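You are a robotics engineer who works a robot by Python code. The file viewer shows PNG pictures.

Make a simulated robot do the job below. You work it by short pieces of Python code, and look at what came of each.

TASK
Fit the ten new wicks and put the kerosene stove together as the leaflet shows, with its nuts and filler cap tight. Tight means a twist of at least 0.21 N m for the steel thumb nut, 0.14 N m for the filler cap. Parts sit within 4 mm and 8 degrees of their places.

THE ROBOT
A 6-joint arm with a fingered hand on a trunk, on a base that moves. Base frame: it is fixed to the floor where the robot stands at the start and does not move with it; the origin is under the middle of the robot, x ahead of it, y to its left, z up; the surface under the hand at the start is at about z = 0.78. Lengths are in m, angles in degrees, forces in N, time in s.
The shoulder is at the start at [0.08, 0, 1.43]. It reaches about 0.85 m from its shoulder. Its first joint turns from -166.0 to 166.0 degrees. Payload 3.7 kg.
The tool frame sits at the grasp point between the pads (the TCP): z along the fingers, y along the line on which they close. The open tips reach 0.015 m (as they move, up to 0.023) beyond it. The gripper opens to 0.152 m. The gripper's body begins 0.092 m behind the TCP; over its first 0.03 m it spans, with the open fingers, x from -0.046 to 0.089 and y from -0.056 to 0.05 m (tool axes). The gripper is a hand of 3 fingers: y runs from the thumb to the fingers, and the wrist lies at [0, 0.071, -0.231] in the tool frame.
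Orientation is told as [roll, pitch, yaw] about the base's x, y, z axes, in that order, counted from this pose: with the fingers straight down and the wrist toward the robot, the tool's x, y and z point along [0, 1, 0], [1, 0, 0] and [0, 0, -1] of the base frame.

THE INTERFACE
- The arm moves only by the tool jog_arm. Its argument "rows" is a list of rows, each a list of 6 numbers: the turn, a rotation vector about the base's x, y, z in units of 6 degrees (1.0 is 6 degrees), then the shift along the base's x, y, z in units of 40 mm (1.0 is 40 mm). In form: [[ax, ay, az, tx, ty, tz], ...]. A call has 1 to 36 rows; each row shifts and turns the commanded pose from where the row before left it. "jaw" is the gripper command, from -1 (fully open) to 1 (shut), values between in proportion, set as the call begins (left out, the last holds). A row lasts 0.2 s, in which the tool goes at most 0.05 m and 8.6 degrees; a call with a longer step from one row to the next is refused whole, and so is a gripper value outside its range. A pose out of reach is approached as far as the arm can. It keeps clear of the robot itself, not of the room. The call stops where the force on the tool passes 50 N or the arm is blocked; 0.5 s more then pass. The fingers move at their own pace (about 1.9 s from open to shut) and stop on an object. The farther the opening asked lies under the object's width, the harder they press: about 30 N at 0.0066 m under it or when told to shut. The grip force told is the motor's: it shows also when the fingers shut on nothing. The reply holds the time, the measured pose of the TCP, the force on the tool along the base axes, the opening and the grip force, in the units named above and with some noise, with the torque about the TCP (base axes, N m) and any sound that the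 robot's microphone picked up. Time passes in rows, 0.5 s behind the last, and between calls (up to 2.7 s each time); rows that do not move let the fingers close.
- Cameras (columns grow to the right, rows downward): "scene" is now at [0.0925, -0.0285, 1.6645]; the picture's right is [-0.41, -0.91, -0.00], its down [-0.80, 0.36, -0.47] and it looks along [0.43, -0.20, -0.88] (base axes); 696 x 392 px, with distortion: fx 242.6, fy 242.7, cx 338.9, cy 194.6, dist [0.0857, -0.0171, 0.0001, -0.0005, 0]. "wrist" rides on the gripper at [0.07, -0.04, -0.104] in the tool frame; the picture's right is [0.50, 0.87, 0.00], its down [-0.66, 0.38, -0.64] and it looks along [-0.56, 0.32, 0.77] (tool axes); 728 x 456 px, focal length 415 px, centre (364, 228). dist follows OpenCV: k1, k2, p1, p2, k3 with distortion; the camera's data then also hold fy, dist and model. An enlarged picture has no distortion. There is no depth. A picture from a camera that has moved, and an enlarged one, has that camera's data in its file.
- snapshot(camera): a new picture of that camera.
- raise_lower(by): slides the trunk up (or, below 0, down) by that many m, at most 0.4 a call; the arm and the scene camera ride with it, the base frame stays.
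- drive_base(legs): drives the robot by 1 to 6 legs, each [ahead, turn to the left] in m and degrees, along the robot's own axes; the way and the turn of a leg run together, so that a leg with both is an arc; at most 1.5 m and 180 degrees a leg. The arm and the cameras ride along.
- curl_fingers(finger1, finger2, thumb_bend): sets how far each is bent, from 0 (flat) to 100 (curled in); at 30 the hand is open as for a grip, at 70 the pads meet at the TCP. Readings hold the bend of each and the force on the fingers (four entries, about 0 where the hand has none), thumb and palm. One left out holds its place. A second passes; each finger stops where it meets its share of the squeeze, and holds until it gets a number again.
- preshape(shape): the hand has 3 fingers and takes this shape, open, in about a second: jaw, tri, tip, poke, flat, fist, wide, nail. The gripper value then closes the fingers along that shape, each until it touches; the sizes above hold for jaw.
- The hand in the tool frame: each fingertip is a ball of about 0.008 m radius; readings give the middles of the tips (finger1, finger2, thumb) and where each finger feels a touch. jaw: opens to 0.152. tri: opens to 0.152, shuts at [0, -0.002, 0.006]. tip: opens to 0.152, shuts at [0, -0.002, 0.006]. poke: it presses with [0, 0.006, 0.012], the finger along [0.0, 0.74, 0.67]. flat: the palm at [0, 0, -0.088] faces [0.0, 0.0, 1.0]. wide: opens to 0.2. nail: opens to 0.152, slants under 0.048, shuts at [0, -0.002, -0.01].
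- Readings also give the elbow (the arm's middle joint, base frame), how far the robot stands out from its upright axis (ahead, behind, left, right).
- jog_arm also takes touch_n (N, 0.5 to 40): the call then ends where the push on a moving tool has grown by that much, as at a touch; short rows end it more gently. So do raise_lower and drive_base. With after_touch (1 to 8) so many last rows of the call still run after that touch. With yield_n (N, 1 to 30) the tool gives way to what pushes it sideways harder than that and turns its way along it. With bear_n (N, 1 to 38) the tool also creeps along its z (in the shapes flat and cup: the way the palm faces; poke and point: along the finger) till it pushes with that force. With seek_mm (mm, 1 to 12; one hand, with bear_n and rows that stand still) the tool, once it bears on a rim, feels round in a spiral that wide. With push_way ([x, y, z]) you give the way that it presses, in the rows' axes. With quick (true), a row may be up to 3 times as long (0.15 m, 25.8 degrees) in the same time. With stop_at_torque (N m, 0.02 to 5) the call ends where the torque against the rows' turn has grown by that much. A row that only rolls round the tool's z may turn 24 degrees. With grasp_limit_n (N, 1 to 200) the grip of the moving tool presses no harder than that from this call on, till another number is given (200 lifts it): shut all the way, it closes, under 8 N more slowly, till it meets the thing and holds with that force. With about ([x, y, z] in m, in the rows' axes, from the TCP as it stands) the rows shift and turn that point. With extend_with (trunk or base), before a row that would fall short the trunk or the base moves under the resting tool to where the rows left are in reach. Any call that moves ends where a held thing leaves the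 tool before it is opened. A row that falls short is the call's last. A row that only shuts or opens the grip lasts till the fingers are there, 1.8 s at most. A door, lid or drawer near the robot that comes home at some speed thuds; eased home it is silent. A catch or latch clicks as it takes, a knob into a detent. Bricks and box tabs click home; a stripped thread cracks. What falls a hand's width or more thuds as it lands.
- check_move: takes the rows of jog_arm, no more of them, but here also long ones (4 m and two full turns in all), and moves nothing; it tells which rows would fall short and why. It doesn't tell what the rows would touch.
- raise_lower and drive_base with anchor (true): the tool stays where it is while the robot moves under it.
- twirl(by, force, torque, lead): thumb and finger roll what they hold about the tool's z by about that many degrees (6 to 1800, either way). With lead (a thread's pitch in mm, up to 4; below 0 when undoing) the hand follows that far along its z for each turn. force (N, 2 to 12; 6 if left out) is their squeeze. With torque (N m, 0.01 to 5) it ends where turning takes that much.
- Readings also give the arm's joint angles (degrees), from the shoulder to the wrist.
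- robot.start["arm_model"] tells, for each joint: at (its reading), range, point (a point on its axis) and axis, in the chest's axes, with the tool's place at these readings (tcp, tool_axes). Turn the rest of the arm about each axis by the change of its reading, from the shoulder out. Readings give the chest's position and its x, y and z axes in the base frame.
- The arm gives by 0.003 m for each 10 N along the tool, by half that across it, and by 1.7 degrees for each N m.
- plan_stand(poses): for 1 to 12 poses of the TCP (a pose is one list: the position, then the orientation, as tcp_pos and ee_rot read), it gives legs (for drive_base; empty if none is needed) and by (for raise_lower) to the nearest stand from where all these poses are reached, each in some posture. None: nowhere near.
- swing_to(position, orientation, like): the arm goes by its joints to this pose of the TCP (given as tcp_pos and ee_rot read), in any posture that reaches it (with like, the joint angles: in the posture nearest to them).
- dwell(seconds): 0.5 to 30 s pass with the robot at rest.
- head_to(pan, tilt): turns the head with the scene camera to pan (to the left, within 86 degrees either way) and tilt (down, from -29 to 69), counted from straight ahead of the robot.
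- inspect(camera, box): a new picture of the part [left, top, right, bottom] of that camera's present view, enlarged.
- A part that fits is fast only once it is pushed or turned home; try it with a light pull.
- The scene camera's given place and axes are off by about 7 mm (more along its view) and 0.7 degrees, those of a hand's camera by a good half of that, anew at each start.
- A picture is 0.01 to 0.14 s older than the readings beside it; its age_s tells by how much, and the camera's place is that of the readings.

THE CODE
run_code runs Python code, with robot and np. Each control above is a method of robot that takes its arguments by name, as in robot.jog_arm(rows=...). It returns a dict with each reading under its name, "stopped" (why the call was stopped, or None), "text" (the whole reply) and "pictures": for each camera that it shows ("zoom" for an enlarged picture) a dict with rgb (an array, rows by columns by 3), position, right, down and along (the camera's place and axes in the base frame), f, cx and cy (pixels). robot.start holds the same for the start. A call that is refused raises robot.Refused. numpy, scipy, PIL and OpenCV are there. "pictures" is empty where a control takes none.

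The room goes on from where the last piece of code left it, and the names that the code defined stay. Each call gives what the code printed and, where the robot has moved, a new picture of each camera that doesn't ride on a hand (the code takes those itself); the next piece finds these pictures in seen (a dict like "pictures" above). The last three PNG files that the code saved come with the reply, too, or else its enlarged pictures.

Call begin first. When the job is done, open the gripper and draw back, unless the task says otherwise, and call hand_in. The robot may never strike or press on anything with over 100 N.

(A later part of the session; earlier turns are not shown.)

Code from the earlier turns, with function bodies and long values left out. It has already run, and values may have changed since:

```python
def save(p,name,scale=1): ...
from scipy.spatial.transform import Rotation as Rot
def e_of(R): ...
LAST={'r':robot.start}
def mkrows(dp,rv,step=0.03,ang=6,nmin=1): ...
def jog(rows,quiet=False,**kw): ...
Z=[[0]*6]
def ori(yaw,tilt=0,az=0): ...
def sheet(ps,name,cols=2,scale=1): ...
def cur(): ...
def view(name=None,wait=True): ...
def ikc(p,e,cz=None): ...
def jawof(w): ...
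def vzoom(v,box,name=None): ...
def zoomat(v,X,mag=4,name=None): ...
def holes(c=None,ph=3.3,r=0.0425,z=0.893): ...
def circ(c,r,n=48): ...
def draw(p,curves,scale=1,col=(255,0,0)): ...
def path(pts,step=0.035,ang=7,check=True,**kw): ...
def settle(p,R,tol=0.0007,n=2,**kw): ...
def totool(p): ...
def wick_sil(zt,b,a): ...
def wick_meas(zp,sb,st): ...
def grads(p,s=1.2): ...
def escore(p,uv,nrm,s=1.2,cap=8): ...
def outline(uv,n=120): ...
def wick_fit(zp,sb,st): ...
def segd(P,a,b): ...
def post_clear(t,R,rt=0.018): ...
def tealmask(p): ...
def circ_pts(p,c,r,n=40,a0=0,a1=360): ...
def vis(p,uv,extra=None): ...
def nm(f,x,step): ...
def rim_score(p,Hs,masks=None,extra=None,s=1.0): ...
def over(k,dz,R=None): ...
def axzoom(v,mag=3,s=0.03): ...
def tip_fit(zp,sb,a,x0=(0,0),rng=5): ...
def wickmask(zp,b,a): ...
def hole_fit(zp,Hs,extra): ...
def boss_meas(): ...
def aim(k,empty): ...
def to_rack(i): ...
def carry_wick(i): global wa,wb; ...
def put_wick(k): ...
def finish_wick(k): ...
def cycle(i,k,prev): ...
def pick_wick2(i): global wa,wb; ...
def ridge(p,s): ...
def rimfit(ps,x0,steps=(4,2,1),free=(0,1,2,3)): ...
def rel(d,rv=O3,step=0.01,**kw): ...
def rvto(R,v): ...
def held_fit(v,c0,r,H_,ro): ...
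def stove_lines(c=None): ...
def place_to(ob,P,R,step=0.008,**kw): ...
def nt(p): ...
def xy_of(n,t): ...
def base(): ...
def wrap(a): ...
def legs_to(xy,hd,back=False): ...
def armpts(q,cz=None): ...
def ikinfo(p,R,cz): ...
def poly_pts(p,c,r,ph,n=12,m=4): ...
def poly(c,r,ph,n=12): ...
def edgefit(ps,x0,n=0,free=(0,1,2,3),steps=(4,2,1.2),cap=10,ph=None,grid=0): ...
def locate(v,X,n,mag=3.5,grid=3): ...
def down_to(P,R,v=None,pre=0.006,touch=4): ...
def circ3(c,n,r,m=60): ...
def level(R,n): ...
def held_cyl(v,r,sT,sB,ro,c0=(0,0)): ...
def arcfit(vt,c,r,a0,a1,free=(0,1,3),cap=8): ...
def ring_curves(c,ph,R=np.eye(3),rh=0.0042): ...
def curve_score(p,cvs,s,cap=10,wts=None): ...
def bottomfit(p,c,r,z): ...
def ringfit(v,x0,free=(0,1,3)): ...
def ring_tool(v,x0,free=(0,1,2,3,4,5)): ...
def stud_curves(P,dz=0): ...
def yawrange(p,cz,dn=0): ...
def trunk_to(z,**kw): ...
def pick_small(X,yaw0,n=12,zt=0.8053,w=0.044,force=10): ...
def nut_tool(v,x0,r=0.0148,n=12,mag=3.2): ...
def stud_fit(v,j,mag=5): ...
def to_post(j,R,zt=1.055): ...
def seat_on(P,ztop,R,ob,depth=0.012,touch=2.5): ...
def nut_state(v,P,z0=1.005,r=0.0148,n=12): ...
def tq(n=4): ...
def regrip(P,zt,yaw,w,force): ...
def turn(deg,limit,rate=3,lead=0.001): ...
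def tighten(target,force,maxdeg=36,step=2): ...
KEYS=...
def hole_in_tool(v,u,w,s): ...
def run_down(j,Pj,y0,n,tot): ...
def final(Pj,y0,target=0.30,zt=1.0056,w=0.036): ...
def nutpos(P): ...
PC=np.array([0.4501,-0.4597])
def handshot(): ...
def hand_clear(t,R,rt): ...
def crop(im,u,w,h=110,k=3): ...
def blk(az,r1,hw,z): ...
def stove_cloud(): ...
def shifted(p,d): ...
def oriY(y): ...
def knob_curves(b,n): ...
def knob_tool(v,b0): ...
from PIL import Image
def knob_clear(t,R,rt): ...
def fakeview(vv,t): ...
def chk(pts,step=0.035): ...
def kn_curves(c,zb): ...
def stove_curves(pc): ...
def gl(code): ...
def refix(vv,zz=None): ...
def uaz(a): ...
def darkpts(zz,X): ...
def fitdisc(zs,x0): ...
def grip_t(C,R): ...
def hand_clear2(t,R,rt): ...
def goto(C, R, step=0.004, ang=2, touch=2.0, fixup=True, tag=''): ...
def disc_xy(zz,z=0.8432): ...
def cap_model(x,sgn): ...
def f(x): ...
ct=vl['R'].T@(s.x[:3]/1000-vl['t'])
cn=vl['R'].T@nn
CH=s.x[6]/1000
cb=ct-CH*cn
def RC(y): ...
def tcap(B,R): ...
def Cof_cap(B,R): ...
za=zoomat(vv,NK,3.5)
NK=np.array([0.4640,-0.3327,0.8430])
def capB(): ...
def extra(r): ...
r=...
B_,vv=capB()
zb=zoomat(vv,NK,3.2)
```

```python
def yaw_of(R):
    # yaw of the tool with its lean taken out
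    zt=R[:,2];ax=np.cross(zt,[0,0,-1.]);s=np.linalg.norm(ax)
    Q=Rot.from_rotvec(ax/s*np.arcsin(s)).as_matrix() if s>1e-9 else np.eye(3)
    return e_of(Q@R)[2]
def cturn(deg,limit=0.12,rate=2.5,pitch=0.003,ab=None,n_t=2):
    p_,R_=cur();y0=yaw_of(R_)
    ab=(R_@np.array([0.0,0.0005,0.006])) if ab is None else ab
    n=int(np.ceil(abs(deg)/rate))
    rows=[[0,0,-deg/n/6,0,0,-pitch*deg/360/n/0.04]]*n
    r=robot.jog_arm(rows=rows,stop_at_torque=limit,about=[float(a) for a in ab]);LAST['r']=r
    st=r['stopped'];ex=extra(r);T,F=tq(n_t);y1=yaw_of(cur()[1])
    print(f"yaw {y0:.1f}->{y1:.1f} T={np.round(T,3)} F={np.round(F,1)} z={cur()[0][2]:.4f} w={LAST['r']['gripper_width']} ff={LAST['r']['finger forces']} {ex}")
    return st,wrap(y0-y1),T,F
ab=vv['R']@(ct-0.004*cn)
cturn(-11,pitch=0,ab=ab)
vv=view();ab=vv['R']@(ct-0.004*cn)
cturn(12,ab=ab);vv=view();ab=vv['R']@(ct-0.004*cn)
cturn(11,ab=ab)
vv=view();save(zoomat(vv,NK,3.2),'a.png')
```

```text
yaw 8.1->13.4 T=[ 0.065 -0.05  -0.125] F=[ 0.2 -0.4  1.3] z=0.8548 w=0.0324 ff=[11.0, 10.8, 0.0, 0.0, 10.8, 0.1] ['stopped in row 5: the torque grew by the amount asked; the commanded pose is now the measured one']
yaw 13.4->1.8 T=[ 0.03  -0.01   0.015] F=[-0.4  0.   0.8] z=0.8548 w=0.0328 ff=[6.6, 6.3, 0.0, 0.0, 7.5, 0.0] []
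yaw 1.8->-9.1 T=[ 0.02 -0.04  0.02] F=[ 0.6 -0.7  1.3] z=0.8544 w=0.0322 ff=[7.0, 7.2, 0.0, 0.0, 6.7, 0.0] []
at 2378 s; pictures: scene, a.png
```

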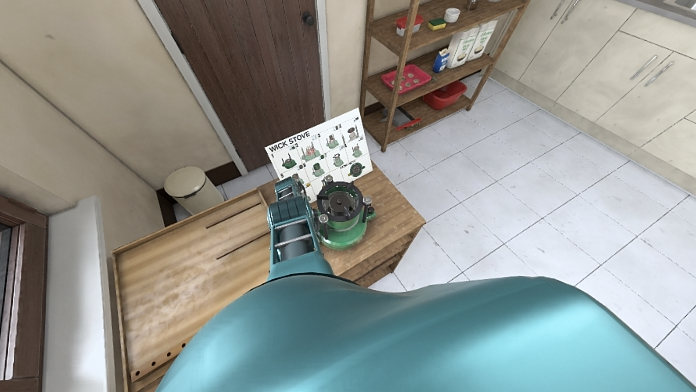

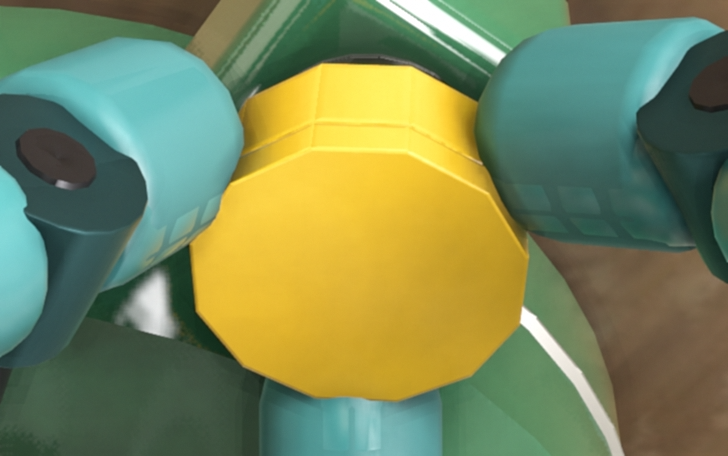

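```python
def RS(y,lean=8): return ori(y,lean,y+252)
for zc_ in (0.849,0.846,0.844):
    print(zc_,[(y_,hand_clear2(grip_t([*NK[:2],zc_],RS(y_)),RS(y_),0.0275)[0][:3]) for y_ in (23,20,10,0,-5,-10)])
r=jog(Z*3,jaw=jawof(0.041),quiet=True);print(r['gripper_width'],r['finger forces'],r['mean force'])
r,vv=goto([*NK[:2],0.849],RS(-5),step=0.002)
r,vv=goto([*NK[:2],0.849],RS(20),step=0.002,ang=3)
def capfit(vv,x0,free=(0,1,3,4,5),show=False):
    zz=zoomat(vv,np.array(x0[:3])/1000-[0,0,0.003],3.2);x=np.array(x0,float)
    def cvs(xx):
        Rr=Rot.from_rotvec(np.radians([xx[4],xx[5],0])).as_matrix();c=xx[:3]/1000
        P=poly([0,0,0],0.0175,xx[3],12);P=np.vstack([P[i]+(P[i+1]-P[i])*t for i in range(12) for t in (0,.25,.5,.75)]+[P[:1]])
        return [c+P@Rr.T]
    def f(y,s,fr):
        xx=x.copy();xx[fr]=y;return -curve_score(zz,cvs(xx),s)
    x[3]=min((f([a],3,[3]),a) for a in range(0,30,3))[1]
    for s in (3,1.5): fr=[0,1,3];x[fr]=nm(lambda y:f(y,s,fr),x[fr],[.5,.5,3])
    fr=list(free);x[fr]=nm(lambda y:f(y,1.2,fr),x[fr],[{0:.3,1:.3,2:.5,3:1,4:1,5:1}[k] for k in fr])
    return x,-f(x[fr],1.2,fr),draw(zz,cvs(x))
xc,s,im=capfit(vv,[464,-332.7,854.5,0,0,0],free=(0,1,2,3,4,5));print(xc,s)
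save({'rgb':im},'a.png',1.5)
```

```text
0.849 [(23, (5, 270, 1)), (20, (7, 270, 1)), (10, (7, 150, 0)), (0, (4, 150, 0)), (-5, (3, 150, 0)), (-10, (3, 150, 0))]
0.846 [(23, (5, 270, 1)), (20, (7, 270, 1)), (10, (5, 150, 0)), (0, (2, 150, 0)), (-5, (1, 150, 0)), (-10, (0, 150, 0))]
0.844 [(23, (5, 270, 1)), (20, (6, 150, 0)), (10, (3, 150, 0)), (0, (1, 150, 0)), (-5, (0, 150, 0)), (-10, (-1, 150, 0))]
0.0417 [0.0, 0.0, 0.0, 0.0, 0.0, 0.0] [0.37, -0.2, 0.35]
 C [ 0.463  -0.3325  0.8488] e [-7.7  2.6 -5.2] F [0.1, 0.07, -0.43] ff [0.1, 0.0, 0.1, 0.1, 0.1, 0.1]  [17.2, -15.9, -101.2, -9.2]
 C [ 0.4646 -0.3326  0.8489] e [-7.8  2.2 19.8] F [-0.08, -0.18, -0.31] ff [0.0, 0.0, 0.1, 0.1, 0.0, 0.0]  [44.5, -30.0, -105.6, -33.6]
[ 462.8098 -331.5186  854.6249    5.7365   -0.0198   -0.3003] 0.8364588414667478
at 2388 s; pictures: scene, a.png
```

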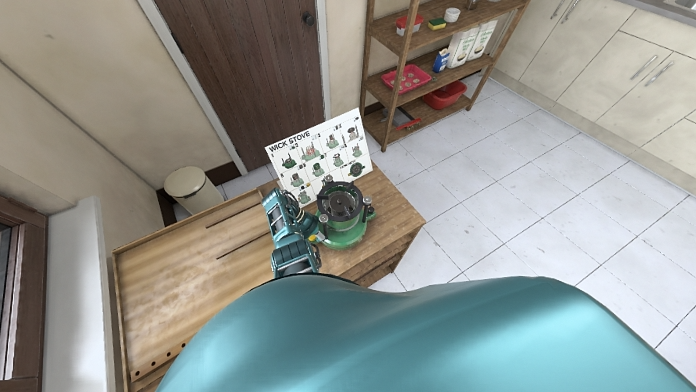

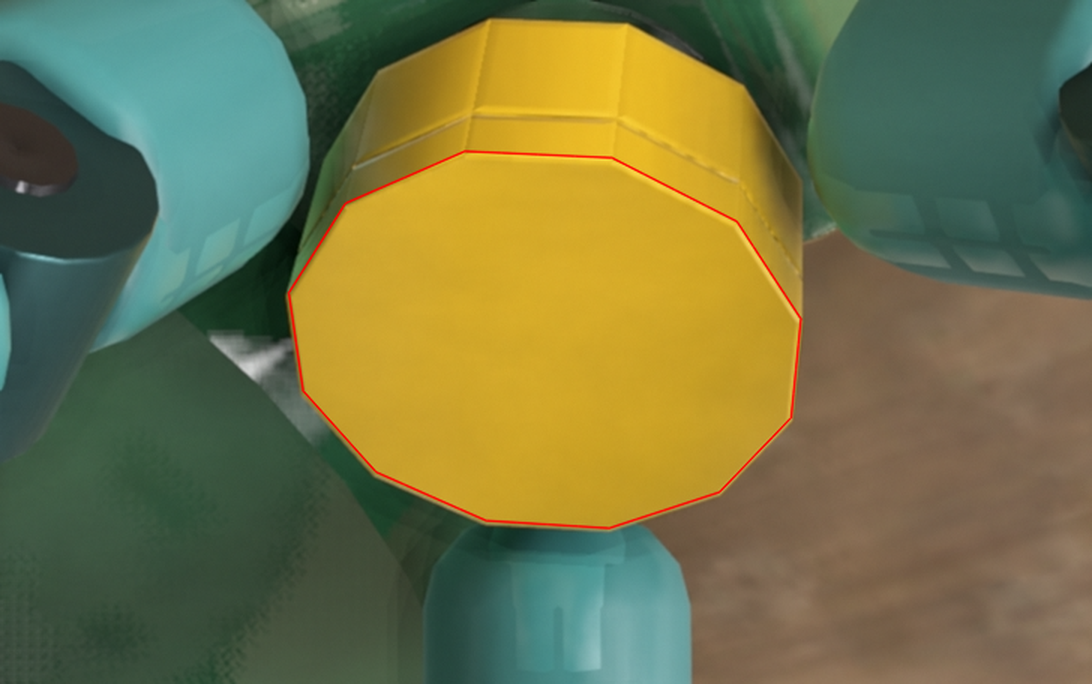

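```python
for i in range(3):
    rel([0,0,0.004],step=0.002,quiet=True,touch_n=2)
    r=robot.raise_lower(by=-0.004,touch_n=2);LAST['r']=r
print(r['chest position'],r['tcp_pos'])
CA=np.array([0.4635,-0.3322]);TOT=[17.0];LOG=[]
def settle(C,R,tol=0.0009):
    for it in range(3):
        vv=view();d=grip_t(C,R)-vv['t'];rv=rvto(R,vv)
        if np.linalg.norm(d)<tol and np.linalg.norm(rv)<0.008: break
        r=jog(mkrows(d,rv,0.002,3),touch_n=2.5,quiet=True)
        assert not r['stopped'],r['stopped']
    return view() if it==2 else vv
def cycle(zc,y0=20,deg=30,force=12,limit=0.09):
    vv=settle([*CA,zc],RS(y0))
    x,s,im=capfit(vv,[CA[0]*1000,CA[1]*1000,ZT[0],0,0,0],free=(0,1,3))
    # height from the known axis
    ray=x[:3]/1000-vv['position'];k=np.dot(CA-vv['position'][:2],ray[:2])/np.dot(ray[:2],ray[:2]);ztop=vv['position'][2]+k*ray[2]
    print(f"total {TOT[0]:.0f} cap phase {x[3]%30:.1f} top {ztop:.4f} score {s:.2f}")
    LOG.append((TOT[0],ztop));ZT[0]=ztop*1000
    r=jog(Z*4,jaw=1,grasp_limit_n=force,quiet=True);print('  grip',r['gripper_width'],r['finger forces'],r['mean force'])
    vv=view(wait=False);ab=vv['R']@np.array([0,0,0.006])
    p_,R_=cur();Rz=Rot.from_euler('z',-deg,degrees=True).as_matrix()
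    t=chk([(p_+ab-Rz@ab,Rz@R_)]);assert 'fall short' not in t,t
    st,dy,T,F=cturn(deg,limit=limit,ab=ab);TOT[0]+=dy
    if st: return st,im
    jog(Z*3,jaw=jawof(0.041),quiet=True)
    return st,im
ZT=[854.0]
for i in range(3):
    st,im=cycle(0.8485)
    if st: break
print(LAST['r']['joint angles'])
save({'rgb':im},'a.png')
```

```text
[0.0229, -0.1374, 1.449] [0.4639, -0.3322, 0.8546]
total 17 cap phase 5.4 top 0.8546 score 0.70
  grip 0.0314 [8.3, 9.7, 0.0, 0.0, 9.0, 0.1] [0.11, -0.21, -0.04]
yaw 20.0->-9.8 T=[ 0.05 -0.03  0.04] F=[ 1.2 -2.8 -0. ] z=0.8543 w=0.0308 ff=[9.3, 10.6, 0.0, 0.0, 9.6, 0.0] []
total 47 cap phase 6.7 top 0.8541 score 0.76
  grip 0.0311 [7.3, 7.1, 0.1, 0.1, 7.3, 0.1] [0.32, 0.03, 0.15]
yaw 20.1->-9.8 T=[0.05 0.   0.  ] F=[-1.6  0.5  0.2] z=0.8533 w=0.03 ff=[8.2, 7.8, 0.0, 0.0, 9.2, 0.0] []
total 77 cap phase 6.7 top 0.8538 score 0.80
  grip 0.0317 [9.6, 9.4, 0.0, 0.0, 8.5, 0.1] [0.6, 0.01, 0.0]
yaw 19.9->-10.1 T=[ 0.065 -0.035  0.055] F=[-0.3  0.6  0.2] z=0.8532 w=0.0316 ff=[10.3, 10.0, 0.0, 0.1, 9.7, 0.0] []
[11.3, 39.4, 0.0, 29.3, -13.6, -109.6, -7.4]
at 2426 s; pictures: scene, a.png
```

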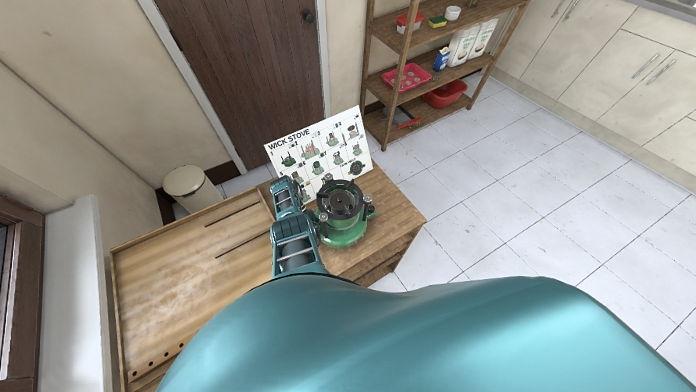

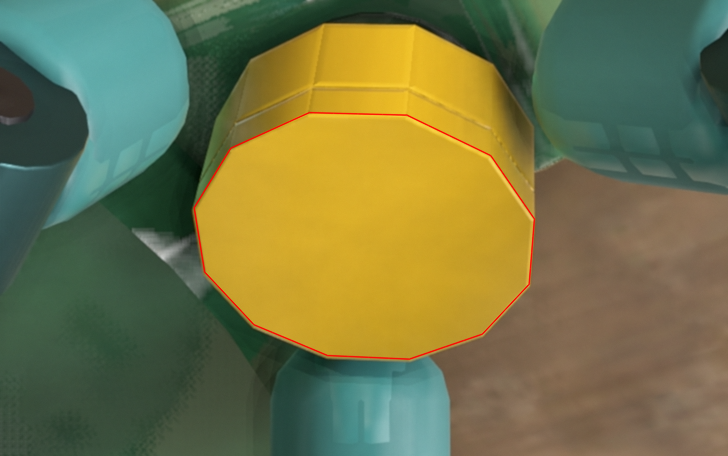

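```python
for i in range(6):
    zc=max(ZT[0]/1000-0.006,0.8455)
    st,im=cycle(zc)
    if st: break
print(LAST['r']['joint angles'])
save({'rgb':im},'a.png')
```

```text
total 107 cap phase 7.1 top 0.8531 score 0.82
  grip 0.0298 [7.5, 7.7, 0.1, 0.0, 8.2, 0.0] [-0.05, 0.2, 0.0]
yaw 19.8->-9.8 T=[ 0.06 -0.01  0.03] F=[-1.3 -1.1 -1.2] z=0.8536 w=0.0297 ff=[9.8, 10.8, 0.0, 0.0, 11.2, 0.0] []
total 136 cap phase 24.4 top 0.8531 score 0.68
  grip 0.0279 [8.2, 7.6, 0.0, 0.0, 9.9, 0.1] [-0.14, -0.19, -0.27]
yaw 19.9->-9.7 T=[ 0.06  -0.02   0.015] F=[-0.9 -0.5 -0.1] z=0.8522 w=0.0275 ff=[8.5, 7.9, 0.0, 0.0, 9.5, 0.1] []
total 166 cap phase 9.6 top 0.8539 score 0.71
  grip 0.0297 [8.3, 7.5, 0.1, 0.0, 9.5, 0.0] [-0.21, -0.06, -0.01]
yaw 20.2->-9.8 T=[0.055 0.01  0.03 ] F=[-2.9 -0.3 -0.2] z=0.8523 w=0.0298 ff=[10.5, 9.5, 0.1, 0.1, 12.6, 0.0] []
total 196 cap phase 3.7 top 0.8537 score 0.74
  grip 0.0315 [8.0, 6.7, 0.0, 0.0, 6.4, 0.0] [0.03, 0.36, -0.28]
yaw 19.8->-10.1 T=[ 0.035 -0.025  0.035] F=[-0.2 -0.  -0. ] z=0.8534 w=0.0315 ff=[7.7, 6.9, 0.0, 0.0, 6.3, 0.0] []
total 226 cap phase 9.9 top 0.8526 score 0.83
  grip 0.0299 [8.7, 7.7, 0.0, 0.0, 7.4, 0.0] [0.11, 0.25, -0.12]
yaw 20.0->-9.7 T=[ 0.08  -0.01   0.025] F=[-0.3  0.8  0.1] z=0.8531 w=0.0301 ff=[8.4, 6.9, 0.0, 0.1, 7.9, 0.0] []
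total 256 cap phase 10.9 top 0.8518 score 0.75
  grip 0.0296 [7.6, 6.9, 0.0, 0.1, 8.7, 0.1] [-0.68, 0.05, 0.26]
yaw 19.8->-9.9 T=[0.03 0.02 0.05] F=[-2.6 -0.9 -0.5] z=0.8516 w=0.0291 ff=[10.3, 9.8, 0.1, 0.0, 12.0, 0.1] []
[11.4, 43.1, 0.0, 20.7, -12.9, -105.3, -6.2]
at 2498 s; pictures: scene, a.png
```

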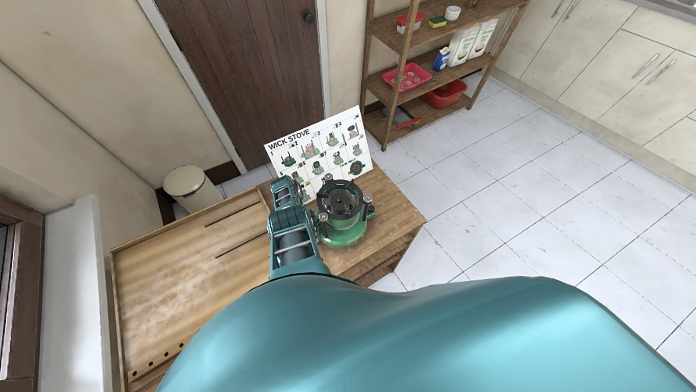

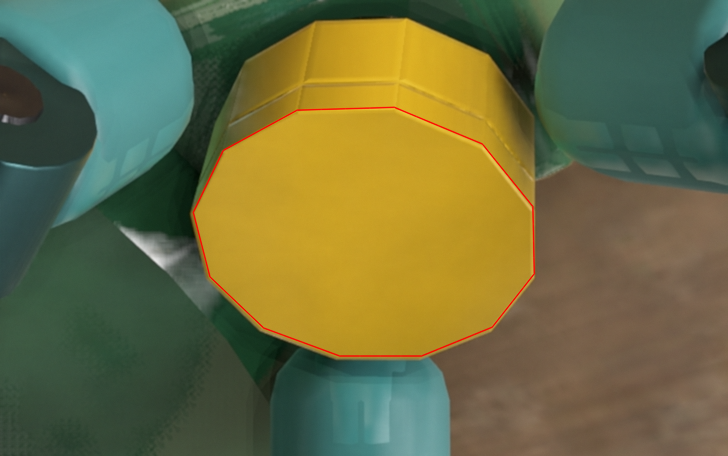

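```python
vv=settle([*CA,0.850],RS(5))
r=robot.raise_lower(by=-0.004,touch_n=2);LAST['r']=r;print(r['stopped'],r['chest position'])
for i in range(6):
    zc=max(ZT[0]/1000-0.0055,0.8455)
    st,im=cycle(zc)
    if st: break
print(LAST['r']['joint angles'])
save({'rgb':im},'a.png')
```

```text
None [0.0234, -0.1375, 1.4467]
total 285 cap phase 11.1 top 0.8524 score 0.77
  grip 0.0309 [7.2, 8.2, 0.0, 0.0, 7.6, 0.0] [0.03, -0.15, 0.35]
yaw 20.2->-9.7 T=[ 0.04  -0.015  0.02 ] F=[-1.2 -1.8  0.2] z=0.8508 w=0.0303 ff=[9.6, 10.6, 0.0, 0.0, 11.5, 0.0] []
total 315 cap phase 9.7 top 0.8520 score 0.83
  grip 0.0307 [7.1, 6.4, 0.1, 0.1, 8.8, 0.0] [-0.31, -0.18, -0.24]
yaw 19.9->-9.4 T=[ 0.085 -0.005  0.01 ] F=[-1.7  1.2 -0.1] z=0.8512 w=0.031 ff=[10.0, 9.2, 0.0, 0.0, 11.6, 0.0] []
total 345 cap phase 5.9 top 0.8518 score 0.76
  grip 0.0315 [9.5, 9.7, 0.1, 0.0, 10.3, 0.0] [-0.11, -0.27, -0.04]
yaw 20.1->-9.6 T=[ 0.045 -0.02   0.025] F=[ 0.   0.1 -0. ] z=0.8513 w=0.0315 ff=[9.6, 9.7, 0.0, 0.0, 10.1, 0.1] []
total 374 cap phase 10.8 top 0.8521 score 0.81
  grip 0.0321 [7.1, 6.4, 0.0, 0.0, 8.0, 0.0] [-0.5, -0.19, 0.04]
yaw 20.5->-9.6 T=[0.03  0.005 0.02 ] F=[-0.4  0.2  0.1] z=0.8505 w=0.0309 ff=[7.6, 7.1, 0.1, 0.1, 7.8, 0.0] []
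total 404 cap phase 25.2 top 0.8511 score 0.74
  grip 0.0305 [7.2, 7.7, 0.0, 0.1, 8.1, 0.0] [-0.46, -0.32, 0.11]
yaw 19.8->-10.0 T=[ 0.015 -0.045  0.045] F=[-1.9 -1.7 -0.5] z=0.8528 w=0.03 ff=[9.3, 10.6, 0.0, 0.0, 11.1, 0.0] []
total 434 cap phase 10.1 top 0.8502 score 0.82
  grip 0.033 [7.1, 6.7, 0.0, 0.0, 6.9, 0.0] [0.2, 0.04, 0.02]
yaw 20.2->-9.9 T=[ 0.04  -0.025  0.01 ] F=[ 0.1  0.1 -0. ] z=0.8505 w=0.0331 ff=[6.5, 6.7, 0.0, 0.0, 6.5, 0.1] []
[11.2, 40.0, 0.0, 28.5, -13.5, -109.4, -7.4]
at 2572 s; pictures: scene, a.png
```

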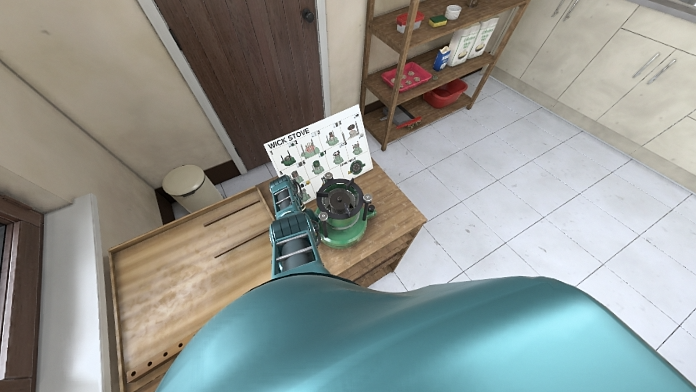

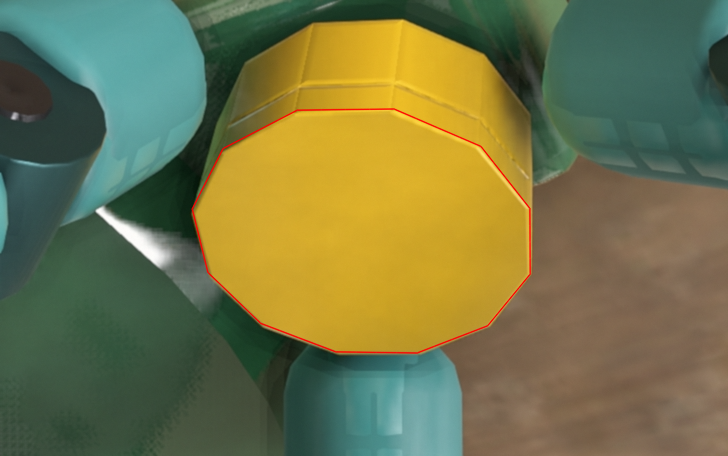

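```python
for i in range(8):
    zc=max(ZT[0]/1000-0.005,0.845)
    st,im=cycle(zc)
    if st: break
print(LAST['r']['joint angles'])
save({'rgb':im},'a.png')
```

```text
total 464 cap phase 11.2 top 0.8512 score 0.74
  grip 0.0319 [10.5, 10.3, 0.0, 0.1, 10.2, 0.0] [-0.19, 0.01, 0.14]
yaw 20.4->-9.8 T=[ 0.075 -0.045  0.04 ] F=[ 0.5 -0.1 -0. ] z=0.8495 w=0.032 ff=[13.2, 10.3, 0.0, 0.0, 9.8, 0.1] []
total 494 cap phase 11.4 top 0.8503 score 0.81
  grip 0.0316 [6.9, 6.6, 0.0, 0.1, 6.6, 0.1] [0.22, 0.38, 0.03]
yaw 20.1->-9.5 T=[ 0.06  -0.05   0.035] F=[ 0.2 -0.1 -0. ] z=0.8504 w=0.0321 ff=[6.9, 7.2, 0.1, 0.0, 7.5, 0.0] []
total 524 cap phase 11.3 top 0.8508 score 0.72
  grip 0.0322 [8.0, 6.6, 0.0, 0.1, 7.2, 0.1] [0.06, 0.04, -0.2]
yaw 20.4->-9.6 T=[ 0.05  -0.065  0.015] F=[ 1.4 -1.  -0.2] z=0.8503 w=0.0326 ff=[11.1, 9.8, 0.1, 0.0, 9.5, 0.0] []
total 554 cap phase 11.2 top 0.8490 score 0.84
  grip 0.0322 [7.9, 7.0, 0.1, 0.0, 6.7, 0.0] [-0.12, 0.25, 0.09]
yaw 20.2->-9.8 T=[ 0.035 -0.065  0.03 ] F=[-0.3  0.8 -0.2] z=0.8514 w=0.0315 ff=[11.8, 9.8, 0.1, 0.1, 9.7, 0.0] []
total 584 cap phase 27.7 top 0.8500 score 0.56
  grip 0.0312 [8.1, 7.6, 0.0, 0.0, 7.4, 0.0] [0.04, 0.22, 0.1]
yaw 19.8->-10.1 T=[0.045 0.    0.04 ] F=[-0.9  0.3  0.2] z=0.8509 w=0.0297 ff=[8.4, 7.1, 0.1, 0.1, 7.2, 0.0] []
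total 614 cap phase 27.0 top 0.8513 score 0.67
  grip 0.0294 [10.8, 11.0, 0.0, 0.0, 11.6, 0.0] [-0.31, -0.02, 0.26]
yaw 19.9->-9.6 T=[ 0.06  -0.05   0.025] F=[ 0.1  0.2 -0. ] z=0.8497 w=0.0295 ff=[12.2, 10.9, 0.0, 0.0, 11.1, 0.0] []
total 643 cap phase 11.8 top 0.8488 score 0.80
  grip 0.0296 [7.2, 7.2, 0.0, 0.0, 8.1, 0.1] [-0.51, -0.01, 0.03]
yaw 20.0->-10.0 T=[0.02 0.03 0.03] F=[-2.9 -0.2  0.2] z=0.8523 w=0.03 ff=[11.3, 10.4, 0.0, 0.0, 12.1, 0.1] []
total 673 cap phase 27.7 top 0.8483 score 0.66
  grip 0.0315 [8.5, 8.4, 0.0, 0.0, 8.7, 0.0] [-0.21, 0.0, -0.01]
yaw 20.2->-9.4 T=[ 0.045 -0.03   0.08 ] F=[-2.1 -1.4 -0.2] z=0.8496 w=0.0318 ff=[10.4, 10.1, 0.0, 0.0, 11.5, 0.1] []
[11.1, 40.7, 0.0, 26.7, -13.7, -108.4, -7.4]
at 2668 s; pictures: scene, a.png
```

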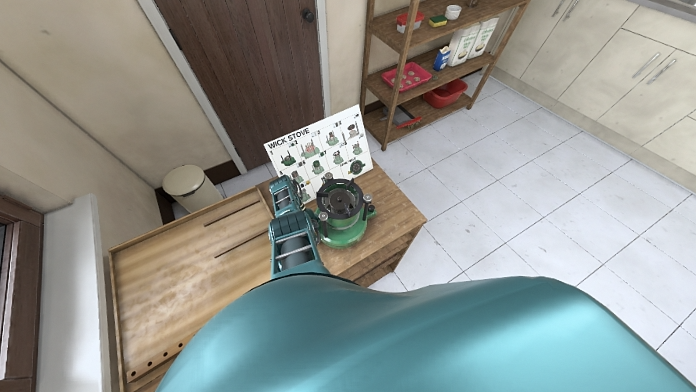

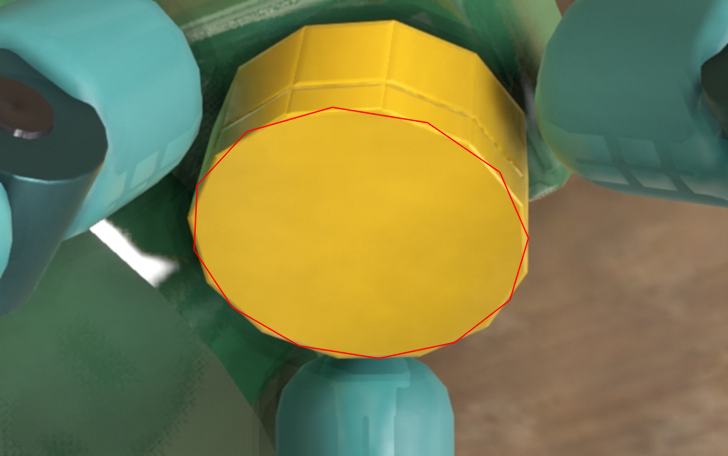

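```python
for i in range(6):
    st,im=cycle(0.8447,force=14,limit=0.09)
    if st: break
print(LAST['r']['joint angles'])
vv=view();save(zoomat(vv,NK,3.2),'a.png')
```

```text
total 703 cap phase 13.9 top 0.8489 score 0.72
  grip 0.0304 [13.4, 11.8, 0.0, 0.1, 13.2, 0.1] [-0.54, -0.17, 0.0]
yaw 20.0->10.0 T=[ 0.035 -0.025  0.195] F=[-1.3  0.5  0. ] z=0.8496 w=0.0304 ff=[12.9, 12.1, 0.0, 0.1, 14.0, 0.1] ['stopped in row 5: the torque grew by the amount asked; the commanded pose is now the measured one']
[8.5, 32.5, 0.0, 42.5, -25.2, -110.0, -26.2]
at 2678 s; pictures: scene, a.png
```

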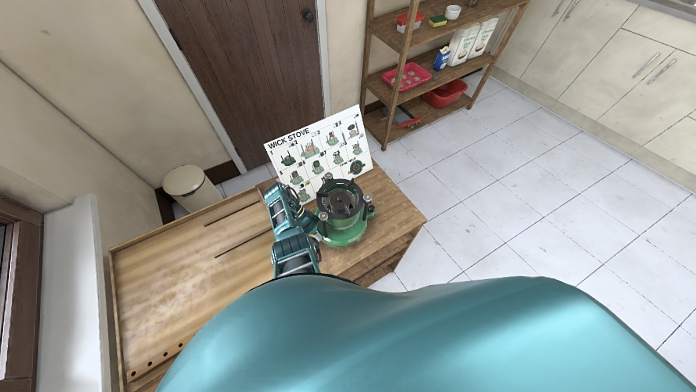

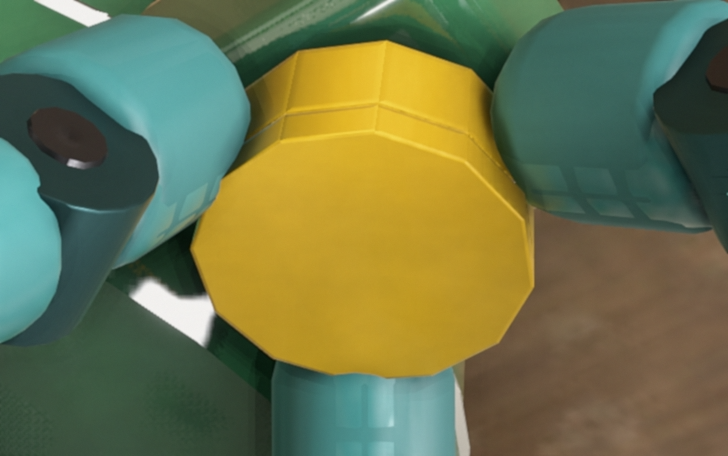

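```python
T,F=tq(10);r=LAST['r'];print(T,F,r['finger forces'],r['touch'],r['fingertips'],extra(r))
if T[2]<0.195:
    r=jog(Z*3,jaw=1,grasp_limit_n=18,quiet=True)
    for i in range(6):
        ab=cur()[1]@np.array([0,0,0.006])
        r=robot.jog_arm(rows=[[0,0,-0.75/6,0,0,0]]*2,about=[float(a) for a in ab]);LAST['r']=r;ex=extra(r)
        T,F=tq(6);print(round(yaw_of(cur()[1]),1),np.round(T,3),np.round(F,1),LAST['r']['finger forces'],ex)
        if T[2]>=0.2: break
vv=view();save(zoomat(vv,NK,3.2),'a.png')
```

```text
[ 0.05  -0.001  0.168] [-0.745  0.273 -0.063] [13.3, 11.8, 0.0, 0.0, 13.7, 0.0] [[0.0155, 0.0104, 0.007], [-0.0151, 0.0074, 0.0046], [0.0005, -0.0168, 0.0045]] [[0.0207, 0.0119, 0.0053], [-0.0186, 0.0103, 0.0062], [-0.0001, -0.0227, 0.006]] []
9.1 [0.142 0.003 0.238] [-0.8  0.2  0.1] [17.5, 16.5, 0.1, 0.1, 17.9, 0.1] []
at 2689 s; pictures: scene, a.png
```

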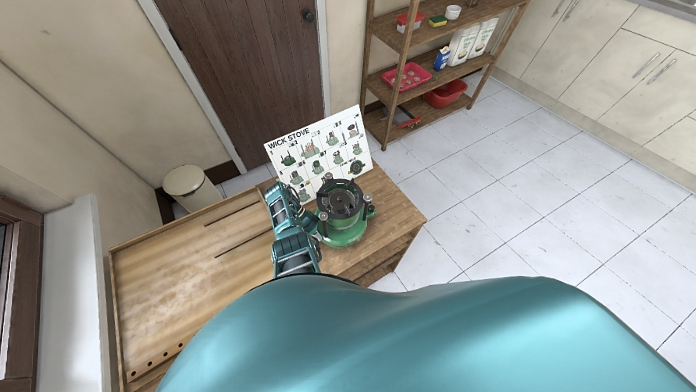

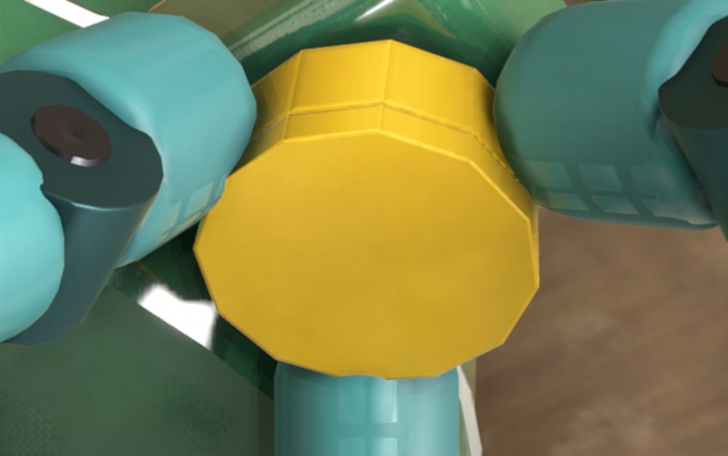

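```python
r=jog(Z*4,jaw=jawof(0.042),quiet=True);print(r['gripper_width'],r['finger forces'],r['mean force'],r['torque'],extra(r))
print('free torque',tq(6))
r,vv=goto([*CA,0.853],ori(8,8,262),step=0.003,fixup=False);assert not r['stopped']
xc,s,im=capfit(vv,[463.5,-332.2,848.5,0,0,0],free=(0,1,2,3,4,5));print(xc,s)
for o,zc_,R_ in [(0.002,0.863,ori(8,7,264)),(0.012,0.868,ori(10,6,264)),(0.035,0.873,ori(22,4,262))]:
    r,vv=goto(np.r_[CA,zc_]+o*uaz(84),R_,step=0.004,fixup=False)
    assert not r['stopped']
sheet([im,vv],'a.png')
```

```text
0.0425 [0.1, 0.0, 0.0, 0.0, 0.1, 0.0] [-0.1, 0.08, 0.36] [-0.01, 0.0, -0.01] []
free torque (array([0.0017, 0.0033, 0.    ]), array([0.095 , 0.1133, 0.0267]))
 C [ 0.464  -0.3319  0.8522] e [-7.7  2.   7.9] F [-0.15, 0.14, 0.02] ff [0.1, 0.0, 0.0, 0.1, 0.0, 0.0]  [46.7, -24.7, -113.2, -25.7]
[ 464.2233 -331.8392  849.4532    5.4065    0.4737   -0.2262] 0.8565246184164542
 C [ 0.4646 -0.3315  0.8598] e [-7.1  1.9  7.9] F [-0.2, 0.04, 0.09] ff [0.1, 0.0, 0.0, 0.1, 0.0, 0.0]  [49.1, -24.7, -115.1, -27.1]
 C [ 0.4658 -0.3299  0.86  ] e [-7.1  1.9  7.9] F [0.04, -0.32, -0.02] ff [0.1, 0.0, 0.0, 0.0, 0.0, 0.0]  [49.0, -24.5, -115.3, -26.8]
 C [ 0.4668 -0.326   0.8604] e [-6.5  2.  10. ] F [-0.11, 0.39, -0.12] ff [0.1, 0.1, 0.1, 0.0, 0.0, 0.0]  [49.5, -25.1, -115.2, -28.7]
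at 2701 s; pictures: scene, a.png
```

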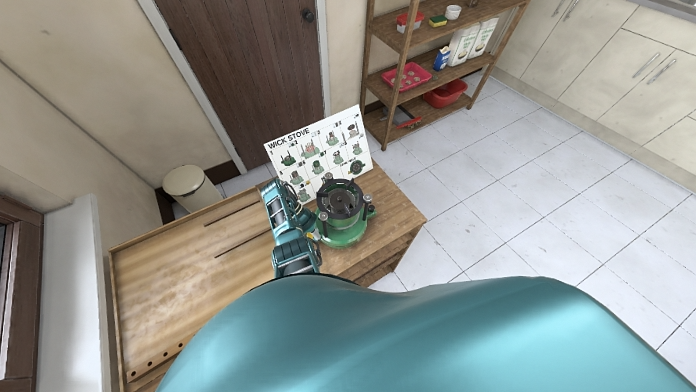

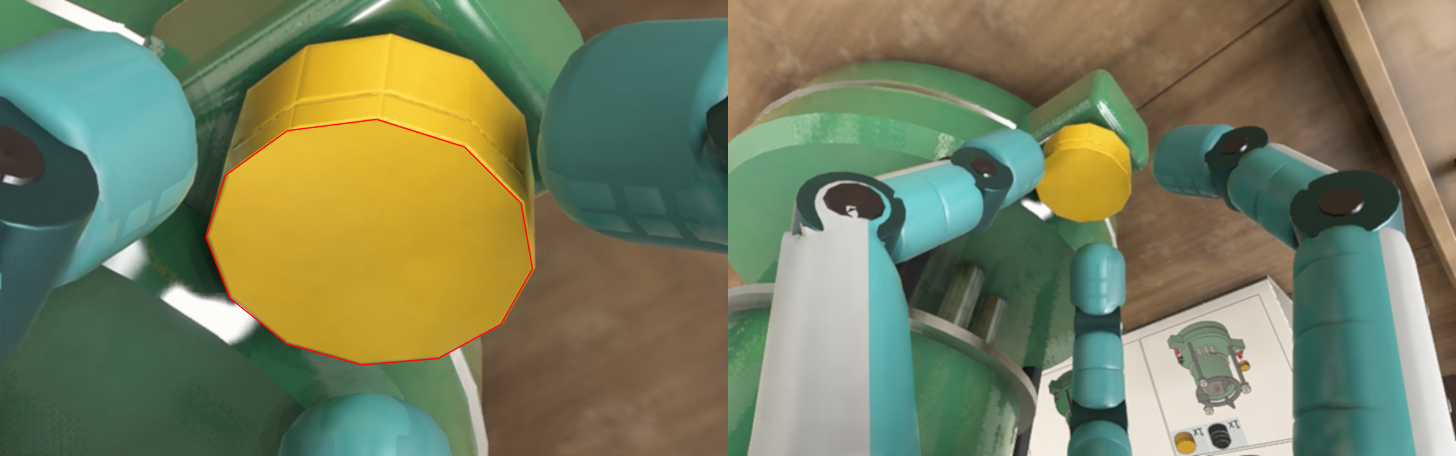

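```python
for i in range(4):
    vv=view();print(hand_clear(vv['t']+[0,0,0.007],vv['R'],0.029))
    assert min(hand_clear(vv['t']+[0,0,0.007],vv['R'],0.029).values())>=4
    r=robot.raise_lower(by=0.007,touch_n=2);LAST['r']=r;assert not r['stopped']
    C_=np.array(r['tcp_pos'])+0.006*cur()[1][:,2]
    r,vv=goto(C_+0.012*uaz(84)-[0,0,0.003],ori(14+5*i,5,262),step=0.004,fixup=False);assert not r['stopped']
print(LAST['r']['chest position'])
save(vv,'w.png')
```

```text
{'fing': 12, 'palm': 17, 'flange': 33, 'cam': 45}
 C [ 0.4669 -0.3145  0.864 ] e [-4.6  1.9 13.9] F [0.17, -0.35, -0.16] ff [0.0, 0.0, 0.0, 0.0, 0.1, 0.0]  [50.3, -25.4, -114.7, -32.2]
{'fing': 18, 'palm': 23, 'flange': 39, 'cam': 51}
 C [ 0.4681 -0.3031  0.8685] e [-4.5  2.4 19.1] F [-0.3, 0.12, 0.22] ff [0.0, 0.0, 0.1, 0.0, 0.0, 0.1]  [52.0, -27.4, -114.2, -35.6]
{'fing': 27, 'palm': 33, 'flange': 51, 'cam': 61}
 C [ 0.4685 -0.2915  0.8728] e [-4.1  2.6 23.8] F [-0.25, -0.02, 0.05] ff [0.0, 0.1, 0.1, 0.0, 0.1, 0.0]  [53.1, -28.8, -113.3, -38.4]
{'fing': 36, 'palm': 44, 'flange': 62, 'cam': 71}
 C [ 0.4699 -0.2791  0.8766] e [-4.1  2.9 28.7] F [0.15, 0.29, -0.05] ff [0.1, 0.1, 0.0, 0.1, 0.0, 0.0]  [54.6, -30.4, -112.4, -41.0]
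[0.0233, -0.1369, 1.4712]
at 2716 s; pictures: scene, w.png
```

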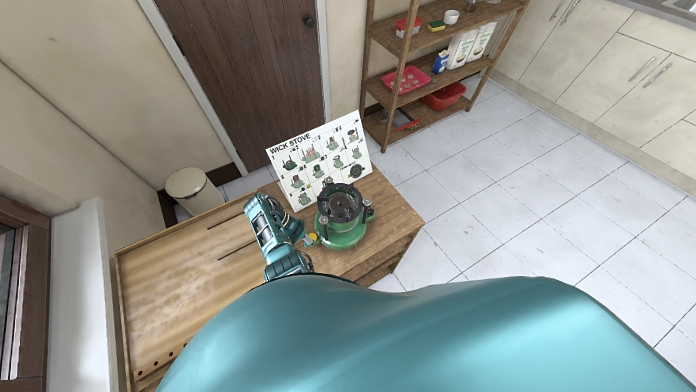

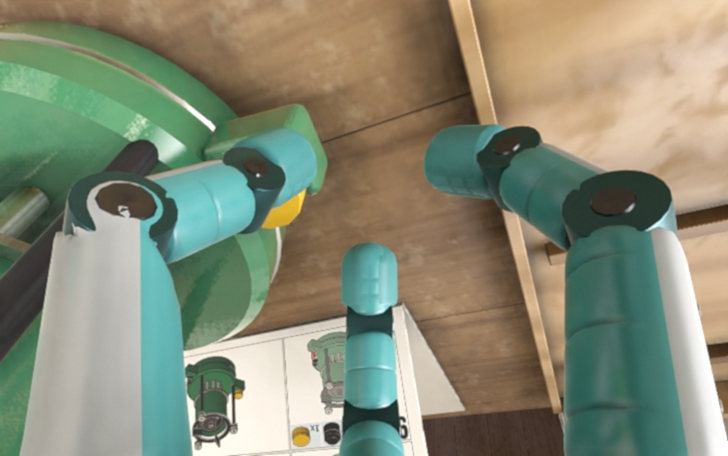

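```python
path([([0.475,-0.235,0.90],ori(60)),([0.50,-0.2,1.0],ori(110)),([0.53,-0.24,1.10],ori(120))],step=0.025,quiet=True)
jog(Z*3,jaw=-1,quiet=True)
print(yawrange([0.50,-0.40,1.10],1.475),yawrange([0.47,-0.42,1.10],1.475))
path([([0.49,-0.38,1.10],ori(110))],step=0.025,quiet=True)
vt=view();zt_=zoomat(vt,[*PC[:2],0.96],1.7)
sheet([vt,zt_],'a.png')
```

```text
[[70, 135], [160, 225]] [[65, 130], [155, 220]]
at 2725 s; pictures: scene, a.png
```

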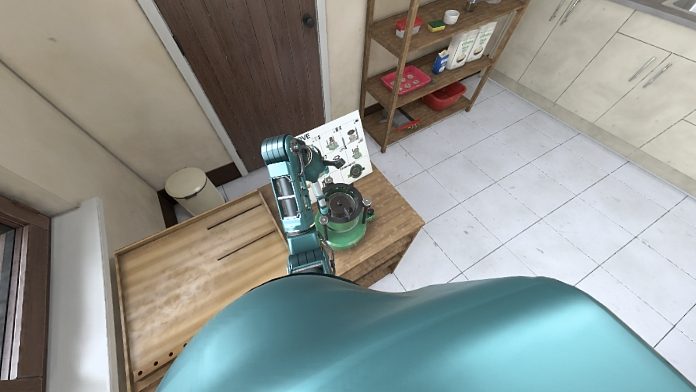

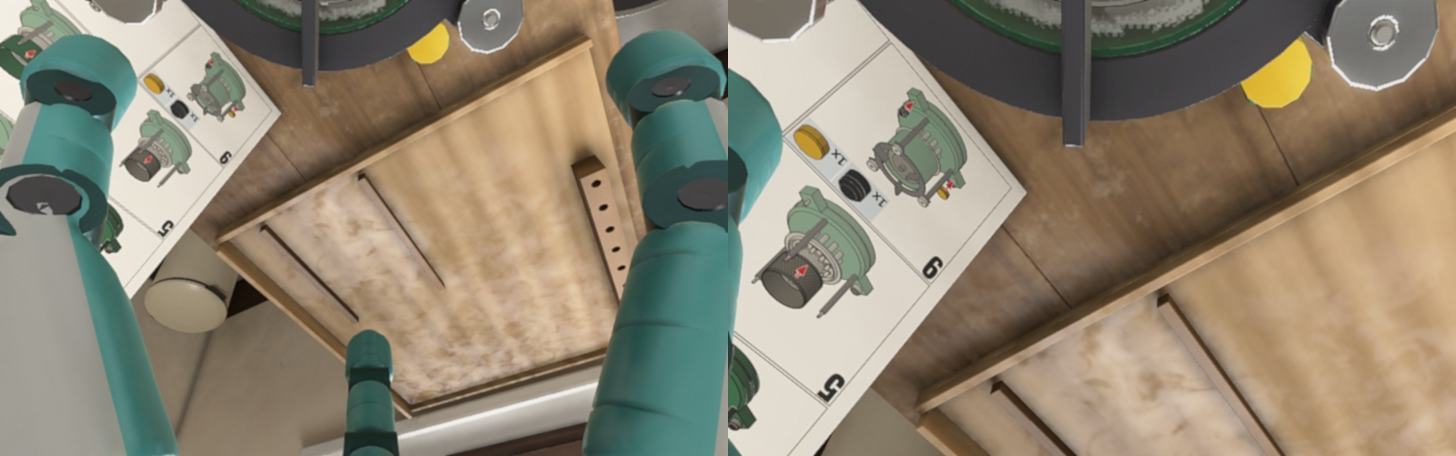

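```python
print(yawrange([0.44,-0.50,1.10],1.475))
path([([0.44,-0.50,1.10],ori(100))],step=0.025,quiet=True)
vt=view();zt_=zoomat(vt,[*PC[:2],0.97],1.5)
cv=[circ([*PC[:2],0.988],0.082,90),circ([*PC[:2],0.988],0.0635,90),circ([*PC[:2],0.968],0.004)]+[circ([PC[0]+0.0941*np.cos(a),PC[1]+0.0941*np.sin(a),1.003],0.0148) for a in np.radians(105.4+120*np.arange(3))]
sheet([vt,draw(zt_,cv)],'a.png')
save(zoomat(vt,[*PC[:2],0.94],2.6),'b.png',1.8)
```

```text
[[50, 125], [145, 220]]
at 2727 s; pictures: scene, a.png, b.png
```

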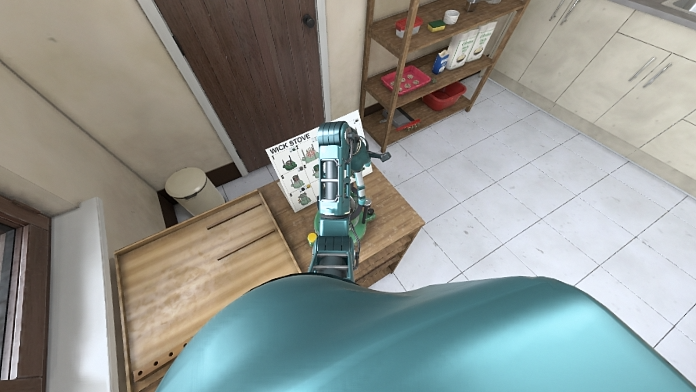

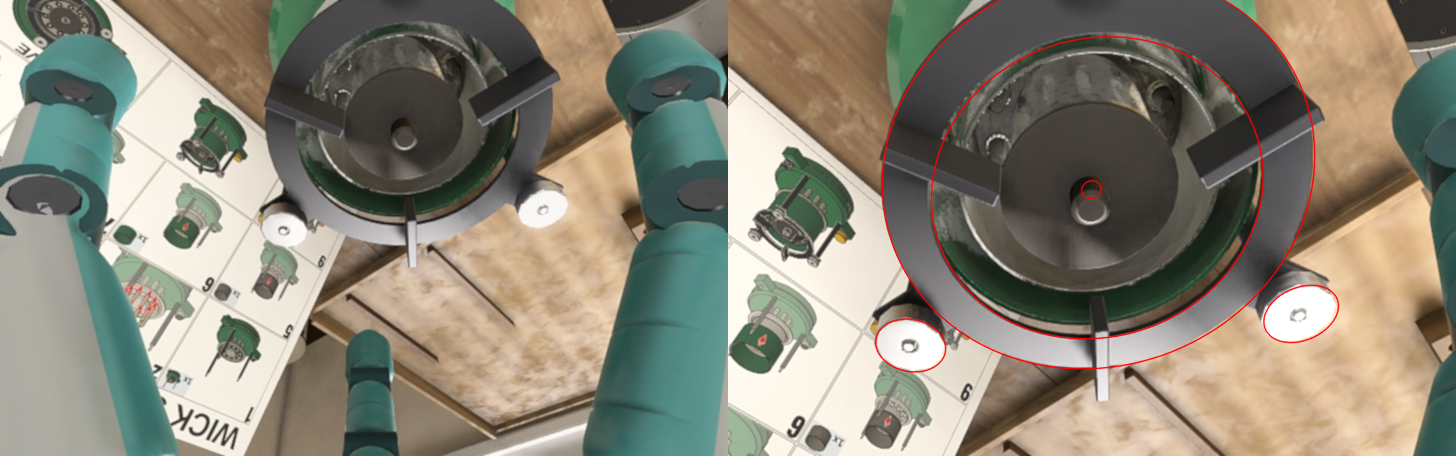

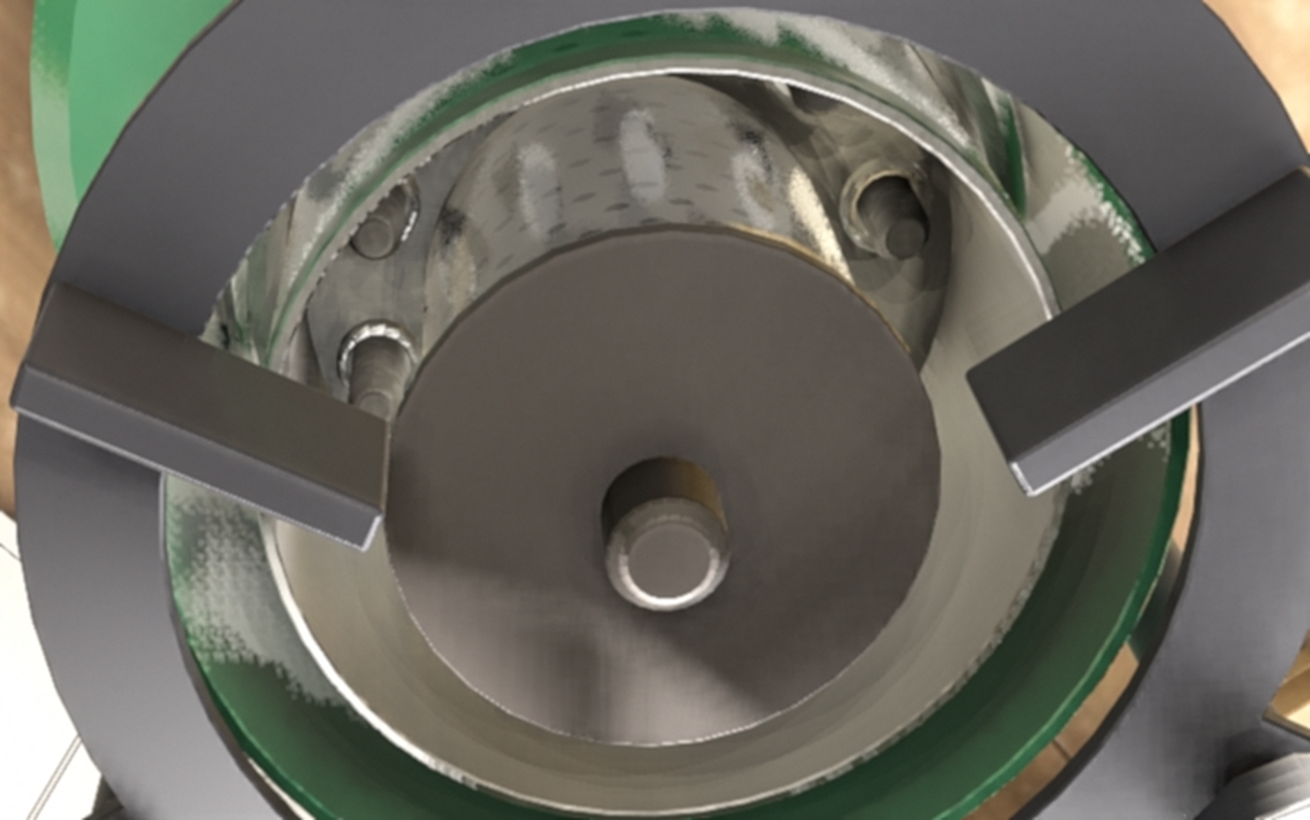

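```python
zz=zoomat(vt,[*PC[:2],0.96],1.8)
def cfit(zz,z,r0):
    x=np.array([PC[0]*1000,PC[1]*1000,r0*1000])
    f=lambda y,s:-curve_score(zz,[circ([y[0]/1000,y[1]/1000,z],y[2]/1000,120)],s)
    x[2]=min((f([x[0],x[1],r_],2.5),r_) for r_ in np.arange(x[2]-4,x[2]+4,0.5))[1]
    for s in (2.5,1.3): x=nm(lambda y:f(y,s),x,[.5,.5,.3])
    return x,-f(x,1.3)
cv=[]
for nme,z_,r0 in [('spreader',0.968,0.036),('outer sleeve',0.962,0.052),('shield',0.974,0.064),('ring',0.988,0.082)]:
    x,s=cfit(zz,z_,r0);print(nme,np.round(x[:2]-np.array(PC[:2])*1000,1),round(x[2],1),round(s,2));cv.append(circ([x[0]/1000,x[1]/1000,z_],x[2]/1000,120))
save({'rgb':draw(zz,cv)},'a.png',1.5)
path([([0.50,-0.33,1.12],ori(115)),([0.56,-0.05,1.10],ori(130))],step=0.025,quiet=True)
r=LAST['r'];print(r['tcp_pos'],r['gripper_width'])
z=robot.inspect(camera='scene',box=[280,170,400,260]);Image.fromarray(z['pictures']['zoom']['rgb']).save('b.png')
```

```text
spreader [ 1.9 -0.2] 37.4 0.73
outer sleeve [0.8 0.6] 53.4 0.71
shield [3.4 1.2] 64.4 0.64
ring [-0.3 -1. ] 81.9 0.71
[0.5606, -0.0502, 1.0985] 0.1517
at 2731 s; pictures: scene, a.png, b.png
```

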